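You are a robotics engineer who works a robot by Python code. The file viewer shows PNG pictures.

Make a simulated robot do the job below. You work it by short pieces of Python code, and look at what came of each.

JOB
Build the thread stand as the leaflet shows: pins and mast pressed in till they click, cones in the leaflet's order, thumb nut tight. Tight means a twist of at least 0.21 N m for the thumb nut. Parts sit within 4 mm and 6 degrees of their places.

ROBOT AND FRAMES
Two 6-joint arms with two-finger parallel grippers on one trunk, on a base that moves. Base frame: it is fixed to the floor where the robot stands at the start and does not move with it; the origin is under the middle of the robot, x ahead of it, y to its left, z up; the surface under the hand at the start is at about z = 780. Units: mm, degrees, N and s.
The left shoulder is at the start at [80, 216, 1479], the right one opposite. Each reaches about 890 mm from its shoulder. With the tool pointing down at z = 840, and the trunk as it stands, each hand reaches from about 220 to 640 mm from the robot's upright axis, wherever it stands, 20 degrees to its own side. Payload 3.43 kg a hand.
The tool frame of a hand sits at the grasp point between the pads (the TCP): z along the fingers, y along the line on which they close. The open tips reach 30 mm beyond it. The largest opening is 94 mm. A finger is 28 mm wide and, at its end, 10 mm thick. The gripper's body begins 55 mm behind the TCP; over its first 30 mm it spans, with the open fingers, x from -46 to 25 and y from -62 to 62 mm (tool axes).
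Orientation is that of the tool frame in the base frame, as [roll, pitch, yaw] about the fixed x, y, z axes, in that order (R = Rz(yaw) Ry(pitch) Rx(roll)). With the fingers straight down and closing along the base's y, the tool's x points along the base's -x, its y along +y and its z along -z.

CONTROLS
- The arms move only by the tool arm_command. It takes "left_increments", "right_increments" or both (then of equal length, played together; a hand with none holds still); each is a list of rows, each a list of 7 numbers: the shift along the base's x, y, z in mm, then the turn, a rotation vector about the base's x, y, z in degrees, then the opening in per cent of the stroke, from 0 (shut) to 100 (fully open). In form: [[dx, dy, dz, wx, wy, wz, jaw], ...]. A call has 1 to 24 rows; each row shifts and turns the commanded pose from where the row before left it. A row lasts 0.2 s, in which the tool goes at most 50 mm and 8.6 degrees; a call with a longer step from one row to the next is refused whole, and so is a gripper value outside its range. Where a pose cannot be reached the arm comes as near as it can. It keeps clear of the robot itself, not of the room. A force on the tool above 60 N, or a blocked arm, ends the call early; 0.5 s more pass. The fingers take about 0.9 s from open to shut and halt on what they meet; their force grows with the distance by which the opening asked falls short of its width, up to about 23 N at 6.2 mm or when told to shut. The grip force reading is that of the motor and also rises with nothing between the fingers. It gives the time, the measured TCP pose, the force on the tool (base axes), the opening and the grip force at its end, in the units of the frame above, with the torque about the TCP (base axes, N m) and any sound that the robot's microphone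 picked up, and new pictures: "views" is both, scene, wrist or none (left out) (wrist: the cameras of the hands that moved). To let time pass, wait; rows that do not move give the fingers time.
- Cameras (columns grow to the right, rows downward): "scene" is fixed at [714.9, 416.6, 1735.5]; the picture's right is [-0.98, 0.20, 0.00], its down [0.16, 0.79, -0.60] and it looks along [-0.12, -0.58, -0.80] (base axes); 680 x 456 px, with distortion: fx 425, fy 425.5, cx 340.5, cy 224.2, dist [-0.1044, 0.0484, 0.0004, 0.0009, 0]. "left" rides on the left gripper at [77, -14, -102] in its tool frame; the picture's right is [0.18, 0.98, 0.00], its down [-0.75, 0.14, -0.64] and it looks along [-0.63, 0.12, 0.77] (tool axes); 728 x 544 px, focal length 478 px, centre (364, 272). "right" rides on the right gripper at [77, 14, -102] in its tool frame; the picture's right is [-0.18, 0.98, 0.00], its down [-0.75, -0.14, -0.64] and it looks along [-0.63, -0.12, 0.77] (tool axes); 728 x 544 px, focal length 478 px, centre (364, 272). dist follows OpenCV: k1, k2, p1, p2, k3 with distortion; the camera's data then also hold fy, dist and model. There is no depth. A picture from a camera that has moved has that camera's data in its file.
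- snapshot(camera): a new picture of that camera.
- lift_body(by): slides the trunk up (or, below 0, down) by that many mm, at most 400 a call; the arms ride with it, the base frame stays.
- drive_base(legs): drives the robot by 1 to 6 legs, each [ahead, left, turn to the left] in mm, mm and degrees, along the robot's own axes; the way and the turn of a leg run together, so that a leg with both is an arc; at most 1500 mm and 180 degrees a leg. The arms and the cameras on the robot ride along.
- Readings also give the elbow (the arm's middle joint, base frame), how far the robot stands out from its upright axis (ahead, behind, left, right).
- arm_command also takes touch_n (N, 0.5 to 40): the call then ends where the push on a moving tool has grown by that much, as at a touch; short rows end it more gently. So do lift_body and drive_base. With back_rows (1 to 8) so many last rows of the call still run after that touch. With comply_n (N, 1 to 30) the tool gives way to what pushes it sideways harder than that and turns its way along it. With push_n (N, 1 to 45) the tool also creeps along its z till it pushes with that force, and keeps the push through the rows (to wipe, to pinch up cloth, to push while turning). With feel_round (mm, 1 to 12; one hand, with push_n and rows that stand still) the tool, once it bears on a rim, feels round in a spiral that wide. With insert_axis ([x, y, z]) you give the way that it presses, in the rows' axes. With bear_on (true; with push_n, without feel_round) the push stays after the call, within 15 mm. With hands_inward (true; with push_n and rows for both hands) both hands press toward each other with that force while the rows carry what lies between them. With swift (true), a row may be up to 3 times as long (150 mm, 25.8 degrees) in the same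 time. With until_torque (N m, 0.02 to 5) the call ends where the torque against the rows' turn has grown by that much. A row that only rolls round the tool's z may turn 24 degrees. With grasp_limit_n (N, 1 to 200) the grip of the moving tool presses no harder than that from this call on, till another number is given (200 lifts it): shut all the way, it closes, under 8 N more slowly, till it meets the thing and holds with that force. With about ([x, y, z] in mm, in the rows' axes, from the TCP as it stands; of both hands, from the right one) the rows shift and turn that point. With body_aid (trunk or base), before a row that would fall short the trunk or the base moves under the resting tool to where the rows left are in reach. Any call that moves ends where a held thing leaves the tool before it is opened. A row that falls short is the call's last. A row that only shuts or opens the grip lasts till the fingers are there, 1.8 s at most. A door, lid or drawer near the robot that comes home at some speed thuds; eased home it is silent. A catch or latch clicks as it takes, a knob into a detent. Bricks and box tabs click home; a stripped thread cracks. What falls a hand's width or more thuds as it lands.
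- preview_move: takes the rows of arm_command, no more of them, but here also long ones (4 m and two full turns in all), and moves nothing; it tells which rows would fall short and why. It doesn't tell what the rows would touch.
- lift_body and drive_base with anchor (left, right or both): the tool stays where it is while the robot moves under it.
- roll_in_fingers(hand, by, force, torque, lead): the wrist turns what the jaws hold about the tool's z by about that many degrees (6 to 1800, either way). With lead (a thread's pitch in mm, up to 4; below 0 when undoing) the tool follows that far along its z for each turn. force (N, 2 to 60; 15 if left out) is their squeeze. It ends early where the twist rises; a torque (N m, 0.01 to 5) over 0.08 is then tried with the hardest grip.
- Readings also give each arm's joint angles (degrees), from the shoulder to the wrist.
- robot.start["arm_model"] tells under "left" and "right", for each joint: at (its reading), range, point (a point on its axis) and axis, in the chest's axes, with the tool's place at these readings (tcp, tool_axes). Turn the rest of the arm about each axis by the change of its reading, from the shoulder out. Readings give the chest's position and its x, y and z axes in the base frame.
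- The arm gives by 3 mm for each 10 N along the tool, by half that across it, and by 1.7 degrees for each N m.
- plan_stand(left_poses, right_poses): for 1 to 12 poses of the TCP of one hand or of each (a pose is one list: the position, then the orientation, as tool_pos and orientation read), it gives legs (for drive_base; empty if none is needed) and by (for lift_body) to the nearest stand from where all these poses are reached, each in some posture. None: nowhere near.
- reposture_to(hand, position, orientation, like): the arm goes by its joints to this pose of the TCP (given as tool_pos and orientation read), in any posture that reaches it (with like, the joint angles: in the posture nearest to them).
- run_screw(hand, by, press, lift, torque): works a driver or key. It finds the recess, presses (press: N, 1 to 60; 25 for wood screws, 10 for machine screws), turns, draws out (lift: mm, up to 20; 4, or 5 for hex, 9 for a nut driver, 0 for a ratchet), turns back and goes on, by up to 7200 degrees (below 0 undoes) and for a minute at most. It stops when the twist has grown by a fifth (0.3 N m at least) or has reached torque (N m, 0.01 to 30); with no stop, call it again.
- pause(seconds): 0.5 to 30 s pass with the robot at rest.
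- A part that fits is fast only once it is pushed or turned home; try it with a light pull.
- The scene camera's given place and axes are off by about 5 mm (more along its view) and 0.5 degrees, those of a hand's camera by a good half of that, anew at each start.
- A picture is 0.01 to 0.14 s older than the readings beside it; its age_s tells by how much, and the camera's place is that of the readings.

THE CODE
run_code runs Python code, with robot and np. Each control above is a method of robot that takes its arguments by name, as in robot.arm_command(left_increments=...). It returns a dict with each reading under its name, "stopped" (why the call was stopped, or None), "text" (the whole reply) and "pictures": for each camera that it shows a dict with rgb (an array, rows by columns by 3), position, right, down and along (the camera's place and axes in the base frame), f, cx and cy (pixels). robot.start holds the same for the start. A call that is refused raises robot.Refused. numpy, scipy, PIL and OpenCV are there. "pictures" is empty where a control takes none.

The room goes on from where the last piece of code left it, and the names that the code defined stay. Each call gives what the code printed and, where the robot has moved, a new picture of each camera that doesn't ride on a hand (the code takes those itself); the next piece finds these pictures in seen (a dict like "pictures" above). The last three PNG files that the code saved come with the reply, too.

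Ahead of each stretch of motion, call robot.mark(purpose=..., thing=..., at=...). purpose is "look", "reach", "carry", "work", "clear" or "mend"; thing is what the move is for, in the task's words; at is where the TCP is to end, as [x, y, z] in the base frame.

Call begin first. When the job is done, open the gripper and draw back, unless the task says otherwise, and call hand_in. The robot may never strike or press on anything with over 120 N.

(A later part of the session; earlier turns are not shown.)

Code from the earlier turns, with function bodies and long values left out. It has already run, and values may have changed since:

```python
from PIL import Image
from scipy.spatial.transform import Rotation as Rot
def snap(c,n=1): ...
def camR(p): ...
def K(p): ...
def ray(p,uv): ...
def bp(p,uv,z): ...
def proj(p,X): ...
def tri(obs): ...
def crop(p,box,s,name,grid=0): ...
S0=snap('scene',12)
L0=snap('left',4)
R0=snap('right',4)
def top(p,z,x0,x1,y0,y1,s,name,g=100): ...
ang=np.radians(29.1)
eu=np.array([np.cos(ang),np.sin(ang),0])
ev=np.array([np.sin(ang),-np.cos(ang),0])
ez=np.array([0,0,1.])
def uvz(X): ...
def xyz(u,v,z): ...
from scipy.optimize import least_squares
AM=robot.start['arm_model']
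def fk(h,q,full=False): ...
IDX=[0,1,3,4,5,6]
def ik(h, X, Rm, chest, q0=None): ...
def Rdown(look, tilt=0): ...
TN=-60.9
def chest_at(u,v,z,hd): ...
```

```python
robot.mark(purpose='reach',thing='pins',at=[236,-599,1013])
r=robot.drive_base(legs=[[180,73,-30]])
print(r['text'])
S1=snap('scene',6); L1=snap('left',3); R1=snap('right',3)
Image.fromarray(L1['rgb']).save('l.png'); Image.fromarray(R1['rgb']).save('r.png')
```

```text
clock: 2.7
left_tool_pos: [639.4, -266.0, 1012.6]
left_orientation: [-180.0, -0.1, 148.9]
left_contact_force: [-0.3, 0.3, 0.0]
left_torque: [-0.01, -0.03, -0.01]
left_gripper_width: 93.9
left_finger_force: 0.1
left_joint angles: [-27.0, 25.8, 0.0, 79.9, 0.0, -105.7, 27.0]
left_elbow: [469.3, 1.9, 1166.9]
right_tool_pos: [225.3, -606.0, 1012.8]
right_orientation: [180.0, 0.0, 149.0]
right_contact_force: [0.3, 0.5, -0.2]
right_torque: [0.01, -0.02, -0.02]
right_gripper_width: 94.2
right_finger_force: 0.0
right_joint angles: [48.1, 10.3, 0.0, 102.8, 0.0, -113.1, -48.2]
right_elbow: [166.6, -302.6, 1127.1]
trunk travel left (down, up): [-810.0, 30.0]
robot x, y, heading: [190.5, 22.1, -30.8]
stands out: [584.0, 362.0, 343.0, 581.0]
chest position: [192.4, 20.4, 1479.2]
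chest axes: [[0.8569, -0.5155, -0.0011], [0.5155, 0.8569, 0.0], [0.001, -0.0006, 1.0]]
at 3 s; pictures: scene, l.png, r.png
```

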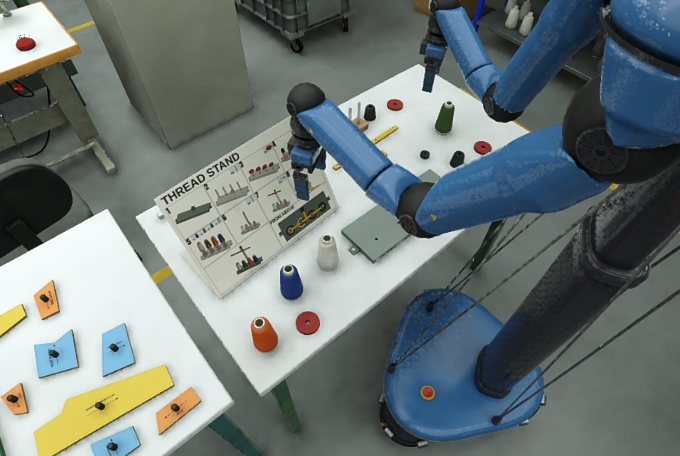

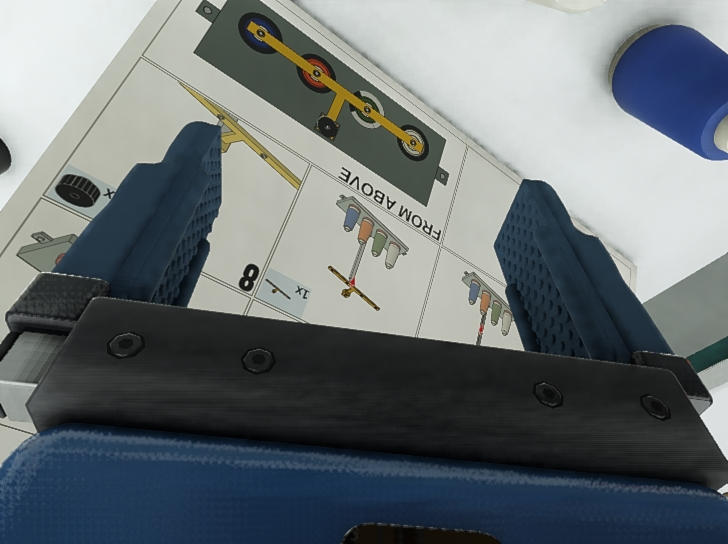

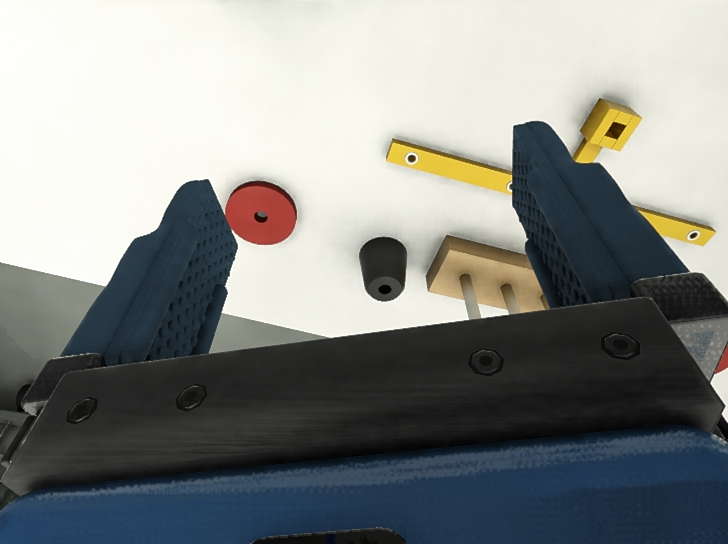

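```python
print('pad4 edge',uvz(bp(R1,(716,372),783)))
im=Image.fromarray(L1['rgb']).crop((150,0,530,350)).rotate(180+33,expand=True,resample=Image.BICUBIC); im.resize((im.width*3,im.height*3),Image.BICUBIC).save('a.png')
crop(R1,(340,80,728,340),4,'b.png',20)
crop(R0,(0,0,460,360),3,'c.png',20)
```

```text
pad4 edge [378.3 833.9 783. ]
at 3 s; pictures: a.png, b.png, c.png
```

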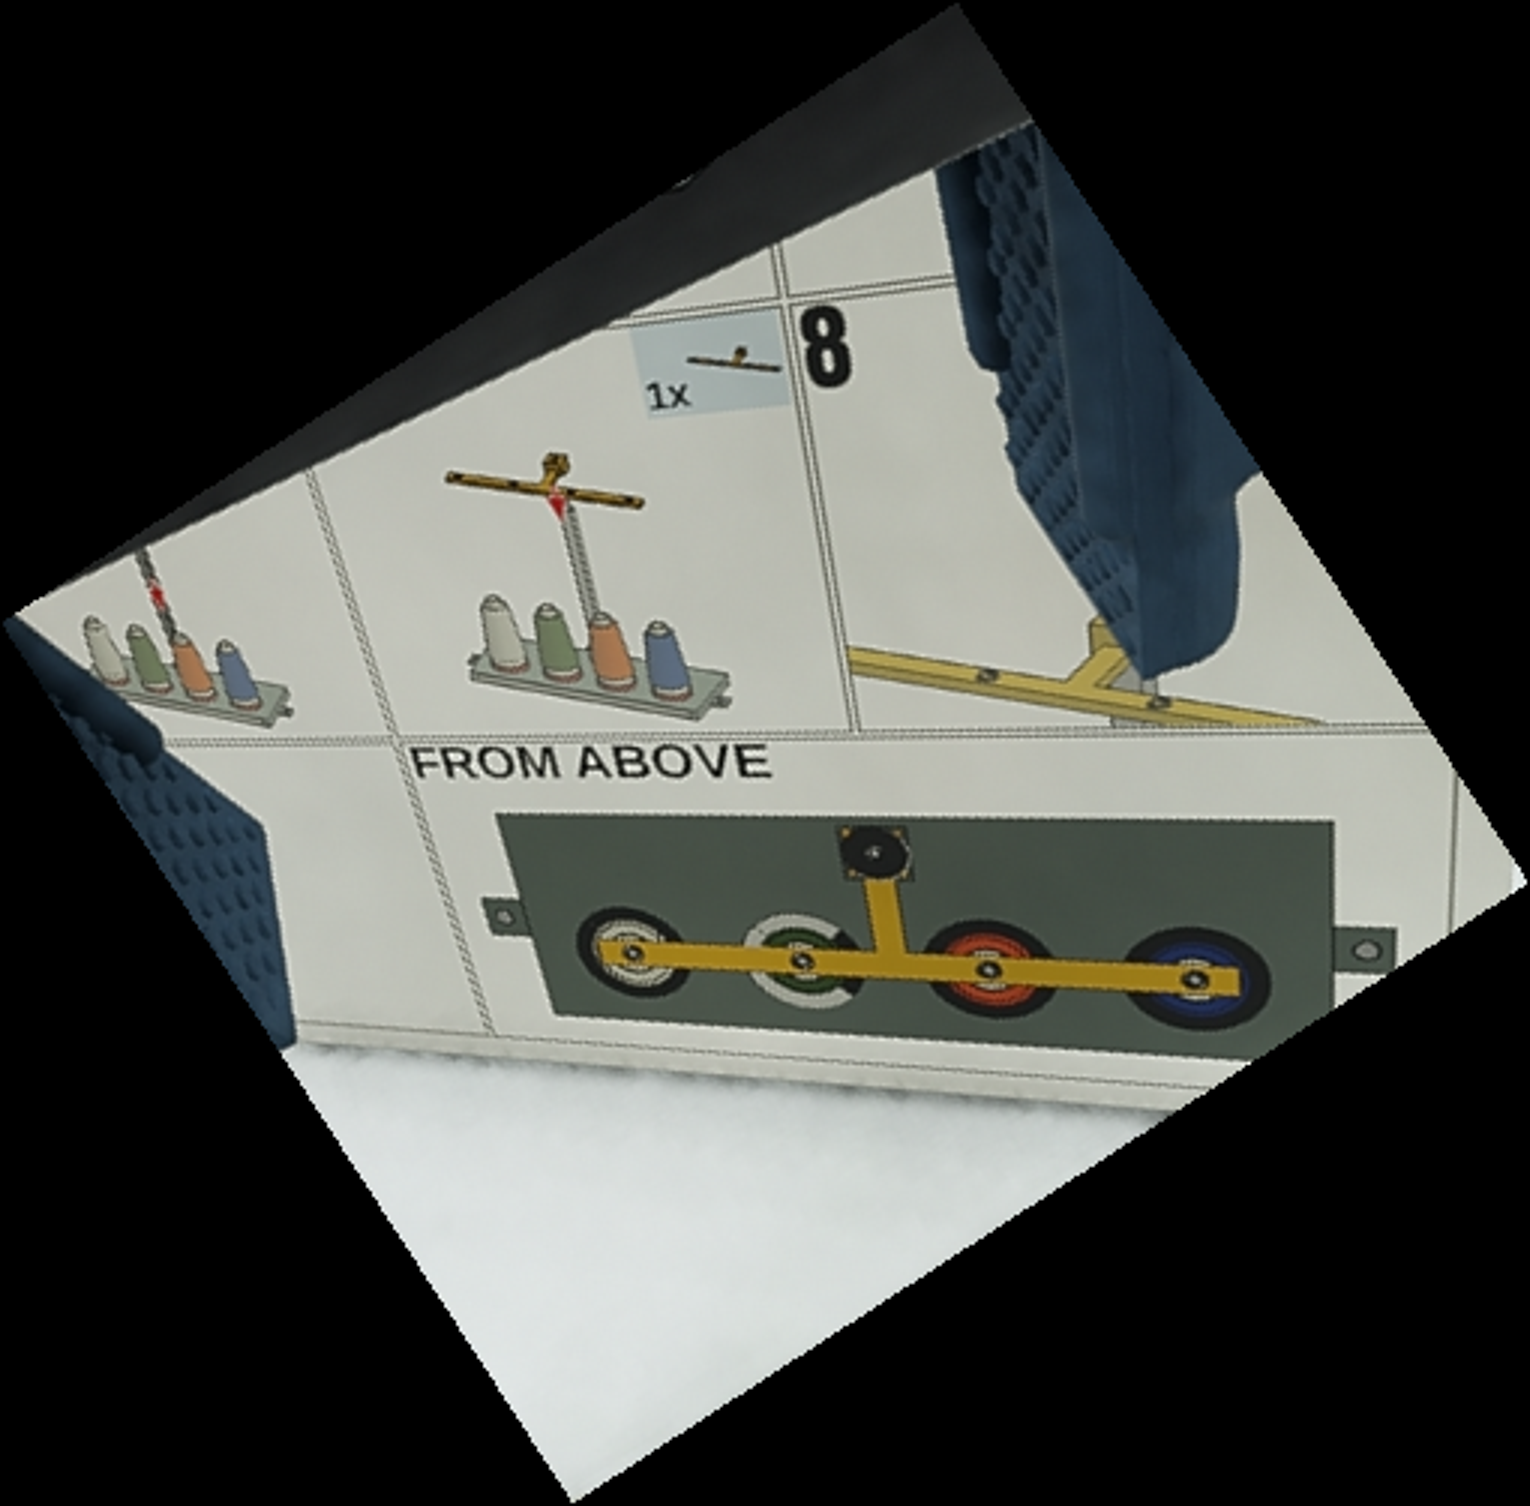

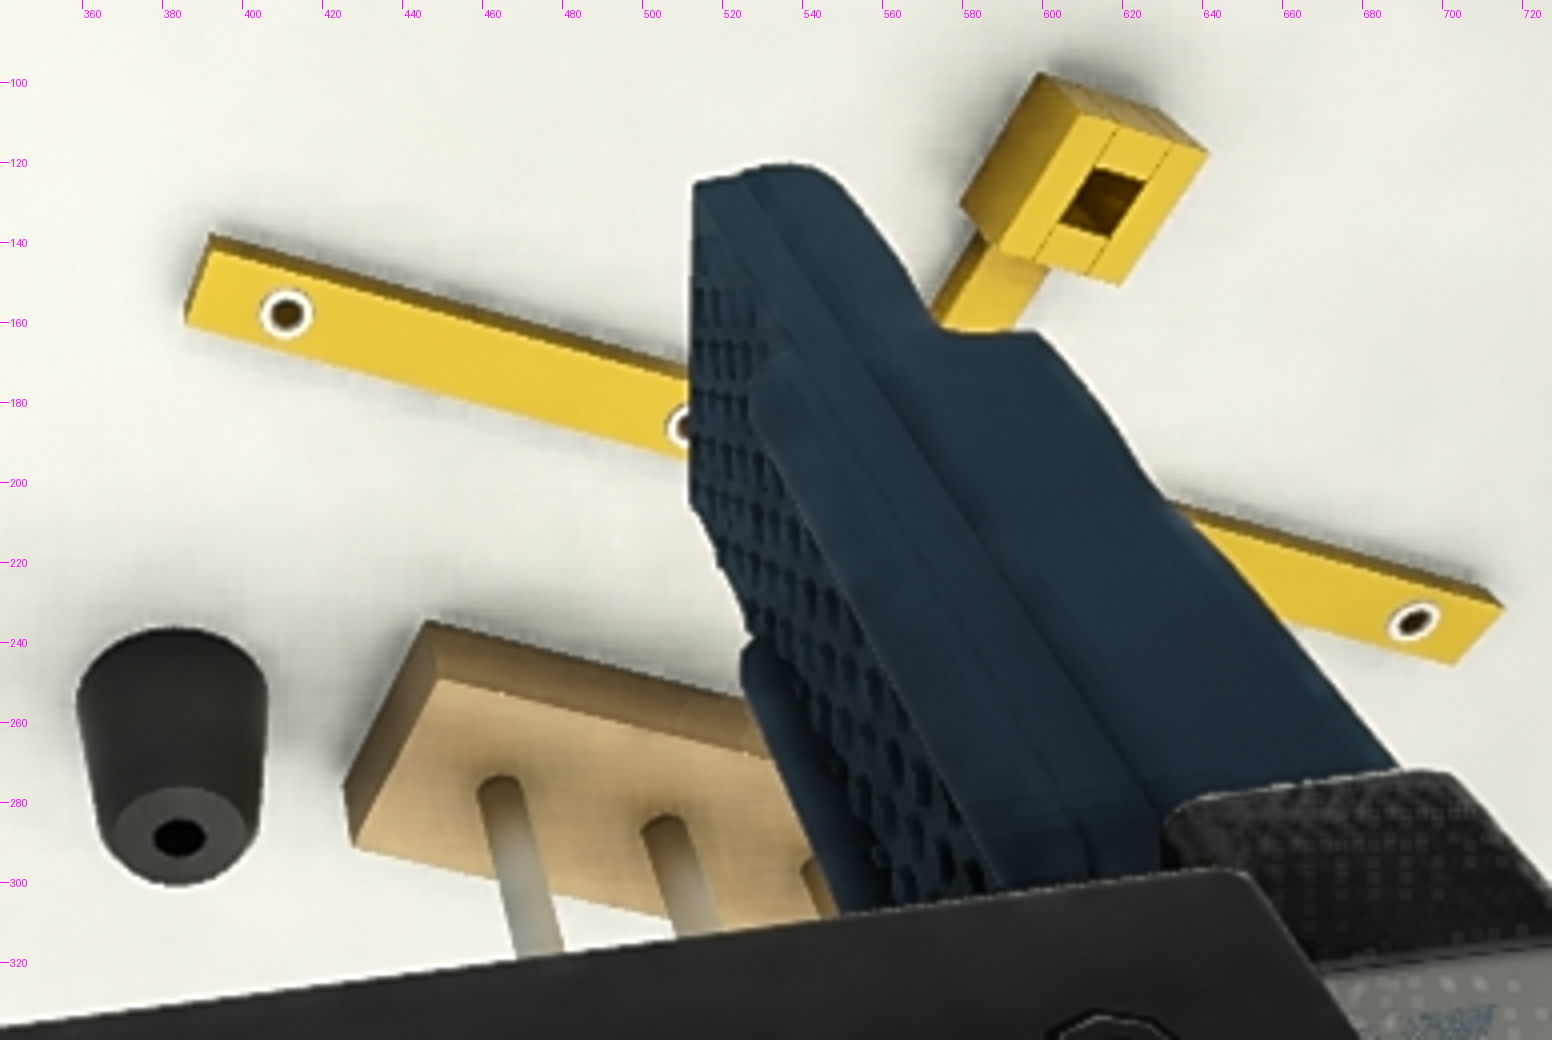

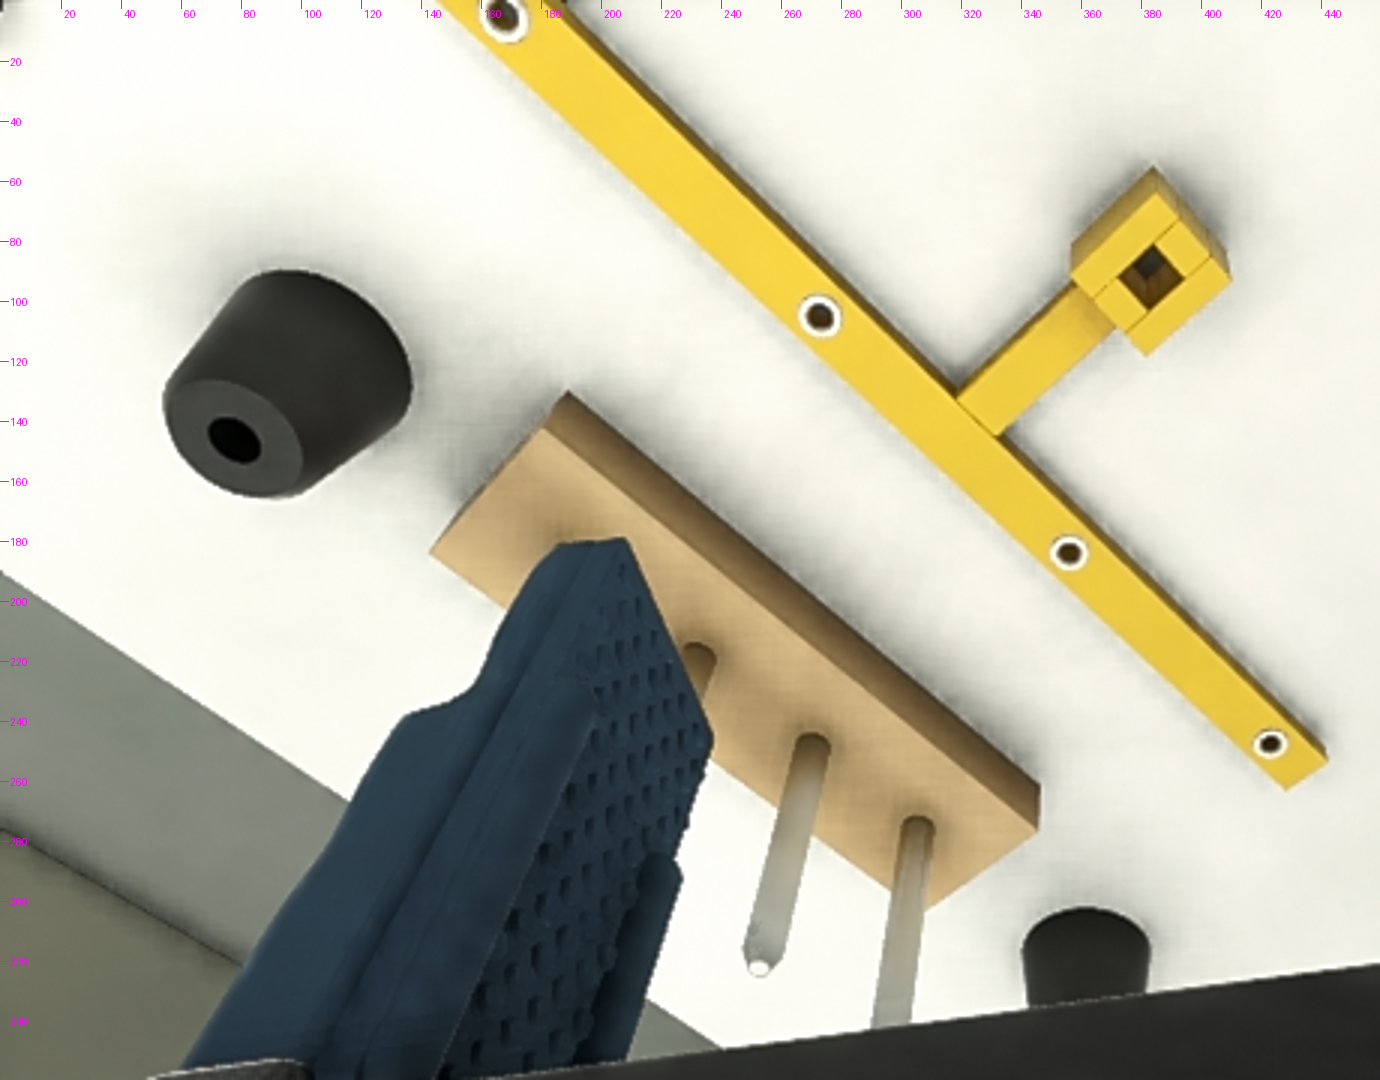

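```python
def Rof(o): return Rot.from_euler('xyz',o,degrees=True).as_matrix()
rr=robot.snapshot(camera='right'); print(rr.keys())
for h,p,rd in [('right',R0,robot.start),('right',R1,r),('left',L0,robot.start),('left',L1,r)]:
    Rt=Rof(rd[h+'_orientation']); print(h,Rt.T@(p['position']-np.array(rd[h+'_tool_pos'])), np.round((camR(p)@Rt).ravel()*1000))
pairs=dict(hub1=((385.7,63.7),(609.6,107.6)),hub2=((410.3,92.7),(641.6,117.6)),hub3=((381.7,118),(619.6,151.1)),hub4=((357,89.7),(588.9,140.9)),
 eye1=((167.7,5),(411.4,158.1)),eye4=((423,247.3),(693.1,234.9)),holdA=((77.7,146.3),(384.4,288.9)),blk1=((180,142),(449.1,249.1)),blk2=((143,183.3),(428.1,291.4)),blk1b=((189.3,130),(446.6,234.6)),hubb=((384,55),(599.4,97.6)))
for k,(a,b) in pairs.items():
    X,e=tri([(R0,a),(R1,b)]); print(k,uvz(X),e)
for uv in [(464.3,277),(505,287)]: print(uvz(bp(R1,uv,800)))
for uv in [(231.5,219.5),(270.5,249),(305,276)]: print(uvz(bp(R0,uv,800)))
for z in (860,870,880): print(uvz(bp(R0,(252.7,322.3),z)))
```

```text
dict_keys(['stopped', 'text', 'taken', 'pictures'])
right [  78.1   12.3 -101. ] [-184.  983.    1. -754. -141. -642. -631. -118.  767.]
right [  75.5   14.8 -100.6] [-184.  983.   -0. -755. -141. -641. -630. -118.  768.]
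left [  76.6  -15.3 -102.3] [ 183.  983.    0. -753.  141. -642. -632.  117.  766.]
left [  76.8  -15.5 -101.5] [ 185.  983.    1. -753.  142. -643. -632.  118.  766.]
hub1 [ 74.5 625.8 793.9] [0.44, 0.44]
hub2 [ 99.2 624.3 794.5] [0.33, 0.33]
hub3 [100.2 649.4 795.8] [0.39, 0.39]
hub4 [ 74.9 650.1 795.6] [0.43, 0.43]
eye1 [-35.4 708.3 785.4] [0.2, 0.2]
eye4 [217.1 695.5 783.8] [0.11, 0.11]
holdA [-20.4 807.8 821.6] [0.11, 0.11]
blk1 [ 22.7 768.3 797.9] [0.04, 0.04]
blk2 [ 24.9 815.7 799.5] [0.14, 0.14]
blk1b [ 23.2 767.8 777.5] [0.05, 0.05]
hubb [ 73.8 625.6 776.7] [0.21, 0.21]
[ 47.3 789.9 800. ]
[ 86.3 788.4 800. ]
[ 87.8 789.5 800. ]
[127.3 787.3 800. ]
[166.5 785.8 800. ]
[141.2 808.6 860. ]
[135.4 799.4 870. ]
[129.6 790.3 880. ]
at 3 s; pictures: none, as the robot has not moved
```

```python
from scipy.spatial.transform import Slerp
from scipy.ndimage import gaussian_filter1d
ST={'r':r}; JAW={'left':100.,'right':100.}
def pose(h): return np.array(ST['r'][h+'_tool_pos'],float), Rof(ST['r'][h+'_orientation'])
def chest():
    r=ST['r']; a=np.array(r['chest axes']); c=r['chest position']
    return (c[0],c[1],c[2],float(np.degrees(np.arctan2(a[1][0],a[0][0]))))
def plan(h,wps,v=42,w=7.5,n=None,sm=12,start=None):
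    p0,Q0=start if start else pose(h)
    Ps=[p0]+[np.array(a[0],float) for a in wps]; Rs=[Q0]; Js=[JAW[h]]
    for a in wps:
        Rs.append(Rs[-1] if len(a)<2 or a[1] is None else a[1]); Js.append(Js[-1] if len(a)<3 or a[2] is None else a[2])
    rs=Rot.from_matrix(np.array(Rs)); T=[0]
    for i in range(len(wps)):
        vv=wps[i][3] if len(wps[i])>3 else v
        T.append(T[-1]+max(np.linalg.norm(Ps[i+1]-Ps[i])/vv,np.degrees((rs[i+1]*rs[i].inv()).magnitude())/w,1e-3))
    T=np.array(T); tt=np.linspace(0,T[-1],601)
    D=np.array([np.interp(tt,T,np.array(Ps)[:,k]) for k in range(3)]).T
    if len(wps)>1 and sm:
        sg=sm/v/(T[-1]/600); pad=min(int(4*sg)+1,600)
        E=np.r_[2*D[0]-D[pad:0:-1],D,2*D[-1]-D[-2:-pad-2:-1]]
        D=gaussian_filter1d(E,sg,axis=0)[pad:pad+601]; D[0]=Ps[0]; D[-1]=Ps[-1]
    N=n or max(2,int(np.ceil(T[-1]+1.0)))
    wt=np.ones(N)
    if N>=3: wt[0]=.55; wt[-1]=.45
    s=np.r_[0,np.cumsum(wt)]/wt.sum()*T[-1]; s=np.clip(s,0,T[-1])
    X=np.array([np.interp(s,tt,D[:,k]) for k in range(3)]).T; Q=Slerp(T,rs)(s); J=np.interp(s,T,Js)
    return [[*map(float,X[i+1]-X[i]),*map(float,np.degrees((Q[i+1]*Q[i].inv()).as_rotvec())),float(J[i+1])] for i in range(N)]
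def show(r,hs=('left','right')):
    print('t',r['clock'],'stopped',r['stopped'],'chest z',r['chest position'][2])
    for h in hs:
        print(' ',h,'uvz',uvz(r[h+'_tool_pos']),'ori',r[h+'_orientation'],'F',r[h+'_contact_force'],'T',r[h+'_torque'],'w',r[h+'_gripper_width'],'gf',r[h+'_finger_force'],'q',r[h+'_joint angles'])
    known=('clock','left_','right_','trunk travel','robot x','stands out','chest ')
    for l in r['text'].split('\n'):
        if not l.startswith(known): print('  >',l)
def run(rows,quiet=False,**kw):
    N=len(next(iter(rows.values())))
    k=int(np.ceil(N/24)); step=int(np.ceil(N/k))
    for i in range(0,N,step):
        r=robot.arm_command(**{h+'_increments':x[i:i+step] for h,x in rows.items()},**kw); ST['r']=r
        for h,x in rows.items(): JAW[h]=x[i:i+step][-1][6]
        if r['stopped']: break
    if not quiet or r['stopped']: show(r,list(rows))
    return r
def go(h,wps,v=42,w=7.5,sm=12,quiet=False,**kw): return run({h:plan(h,wps,v,w,sm=sm)},quiet,**kw)
def go2(wl,wr,v=42,w=7.5,**kw):
    N=max(len(plan('left',wl,v,w)),len(plan('right',wr,v,w)))
    return run({'left':plan('left',wl,v,w,N),'right':plan('right',wr,v,w,N)},**kw)
def prev(rows):
    r=robot.preview_move(**{h+'_increments':x for h,x in rows.items()}); print(r['text'])
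def jaw(h,j,n=1,**kw): return run({h:[[0,0,0,0,0,0,j]]*n},**kw)
def mark(purpose,thing,at): robot.mark(purpose=purpose,thing=thing,at=[round(float(a),1) for a in at])
LOG={}
def look(h,name,n=3,save=None):
    p=snap(h,n); p['tool']=pose(h); p['hand']=h; p['chest']=chest(); p['width']=ST['r'][h+'_gripper_width']; LOG[name]=p
    if save: Image.fromarray(p['rgb']).save(save)
    return p
LU=29.1
ch=(192.4,20.4,1404,-31)
print(ik('left',xyz(600,330,945),Rdown(TN+30,8),ch)); print(ik('right',xyz(47,790,925),Rdown(LU),ch)); print(ik('right',xyz(166,786,866),Rdown(LU),ch))
mark('reach','pin',xyz(47,790,925))
ST['r']=robot.lift_body(by=-75); show(ST['r'])
wl=[(xyz(600,330,945),Rdown(TN+30,8),None)]; wr=[(xyz(47,790,925),Rdown(LU),40)]
prev({'left':plan('left',wl,n=10),'right':plan('right',wr,n=10)})
```

```text
(array([   4.1,   -2.3,    0. ,  118.6,    0.6, -108.3,   -3.8]), 1.5438784649193046e-13, array([ 391.8,  154.2, 1040.5]))
(array([ 28.2,  31.1,   0. ,  68.7,   0. , -99.7, -88.3]), 3.509181908120945e-13, array([ 261.7, -393.2, 1112.9]))
(array([ 15.7,  34.5,   0. ,  52.2,   0. , -86.7, -75.8]), 1.632564925840093e-13, array([ 311.3, -376.8, 1126.4]))
t 4.2 stopped None chest z 1402.9
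  left uvz [429.3 542.  938.8] ori [-180.0, 0.0, 148.9] F [-0.3, -0.5, -0.4] T [-0.03, 0.01, 0.03] w 93.9 gf 0.0 q [-26.9, 25.8, 0.0, 79.9, 0.0, -105.8, 26.9]
  right uvz [-97.6 638.2 940.8] ori [180.0, 0.1, 149.0] F [0.3, 0.3, 0.6] T [-0.05, 0.0, 0.0] w 94.2 gf 0.1 q [48.2, 10.4, 0.0, 103.0, 0.0, -113.3, -48.2]
every row is in reach
at 4 s; pictures: scene
```

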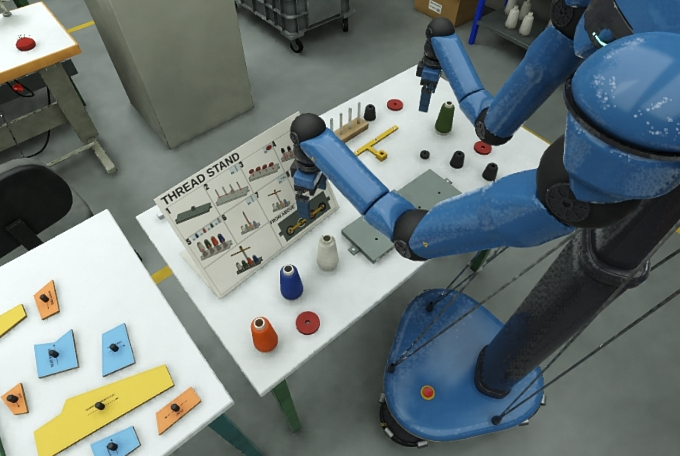

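```python
S2=snap('scene',4); look('right','r2'); look('left','l2')
wl=[(xyz(480,480,958),Rdown(TN+30,4),None),(xyz(600,330,950),Rdown(TN+30,10),None)]
r=go2(wl,wr)
look('right','pin1pre',save='r.png'); look('left','l3',save='l.png'); S3=snap('scene',6)
```

```text
t 7.2 stopped None chest z 1402.9
  left uvz [600.3 330.4 950.5] ori [179.9, 9.7, 149.0] F [0.4, 0.3, 0.1] T [-0.01, 0.01, 0.01] w 93.9 gf 0.0 q [4.2, -2.7, 0.0, 120.0, 0.5, -107.6, -3.9]
  right uvz [ 46.8 789.  922.9] ori [-179.9, 0.0, -150.9] F [-0.1, -0.5, -0.4] T [0.03, 0.0, 0.04] w 37.2 gf 0.1 q [28.0, 31.3, 0.0, 68.2, 0.0, -99.5, -88.1]
  > left joints allow a turn about the tool's z of: [160.0, -170.0]
  > right joints allow a turn about the tool's z of: [260.0, -80.0]
at 7 s; pictures: scene, r.png, l.png
```

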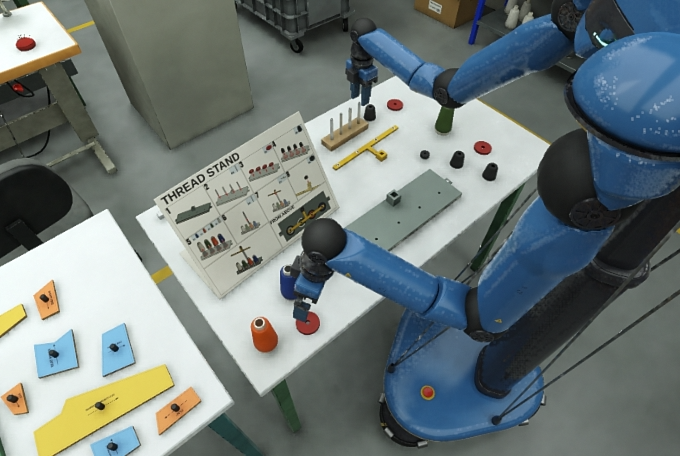

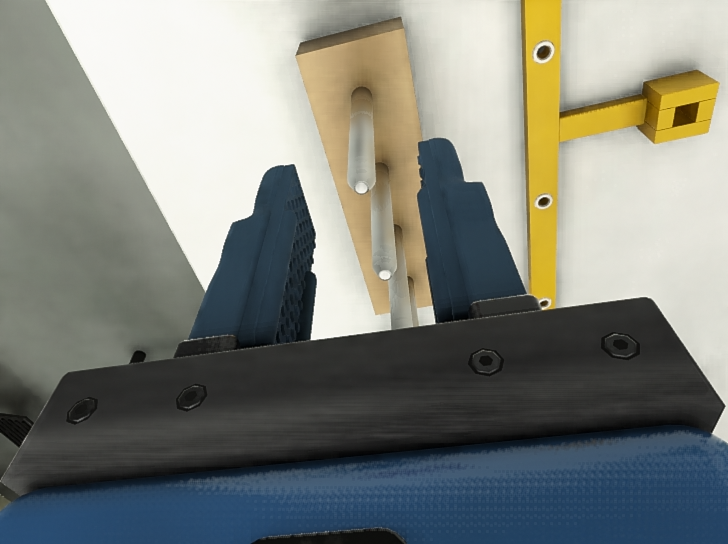

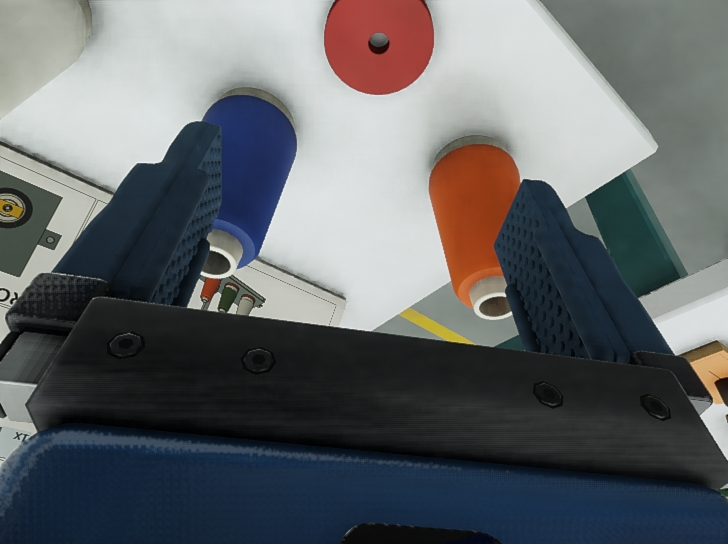

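```python
crop(LOG['pin1pre'],(260,0,728,340),4,'a.png',20)
crop(S3,(335,160,475,270),11,'b.png',10)
crop(LOG['r2'],(200,60,728,380),3,'c.png',20)
for k in ('r2','pin1pre','l2','l3'):
    p=LOG[k]; t,Rt=p['tool']; print(k,Rt.T@(p['position']-t))
```

```text
r2 [  77.5   13.2 -100.4]
pin1pre [  76.4   12.9 -102. ]
l2 [  76.2  -15.2 -102.7]
l3 [  77.   -14.7 -100.9]
at 7 s; pictures: a.png, b.png, c.png
```

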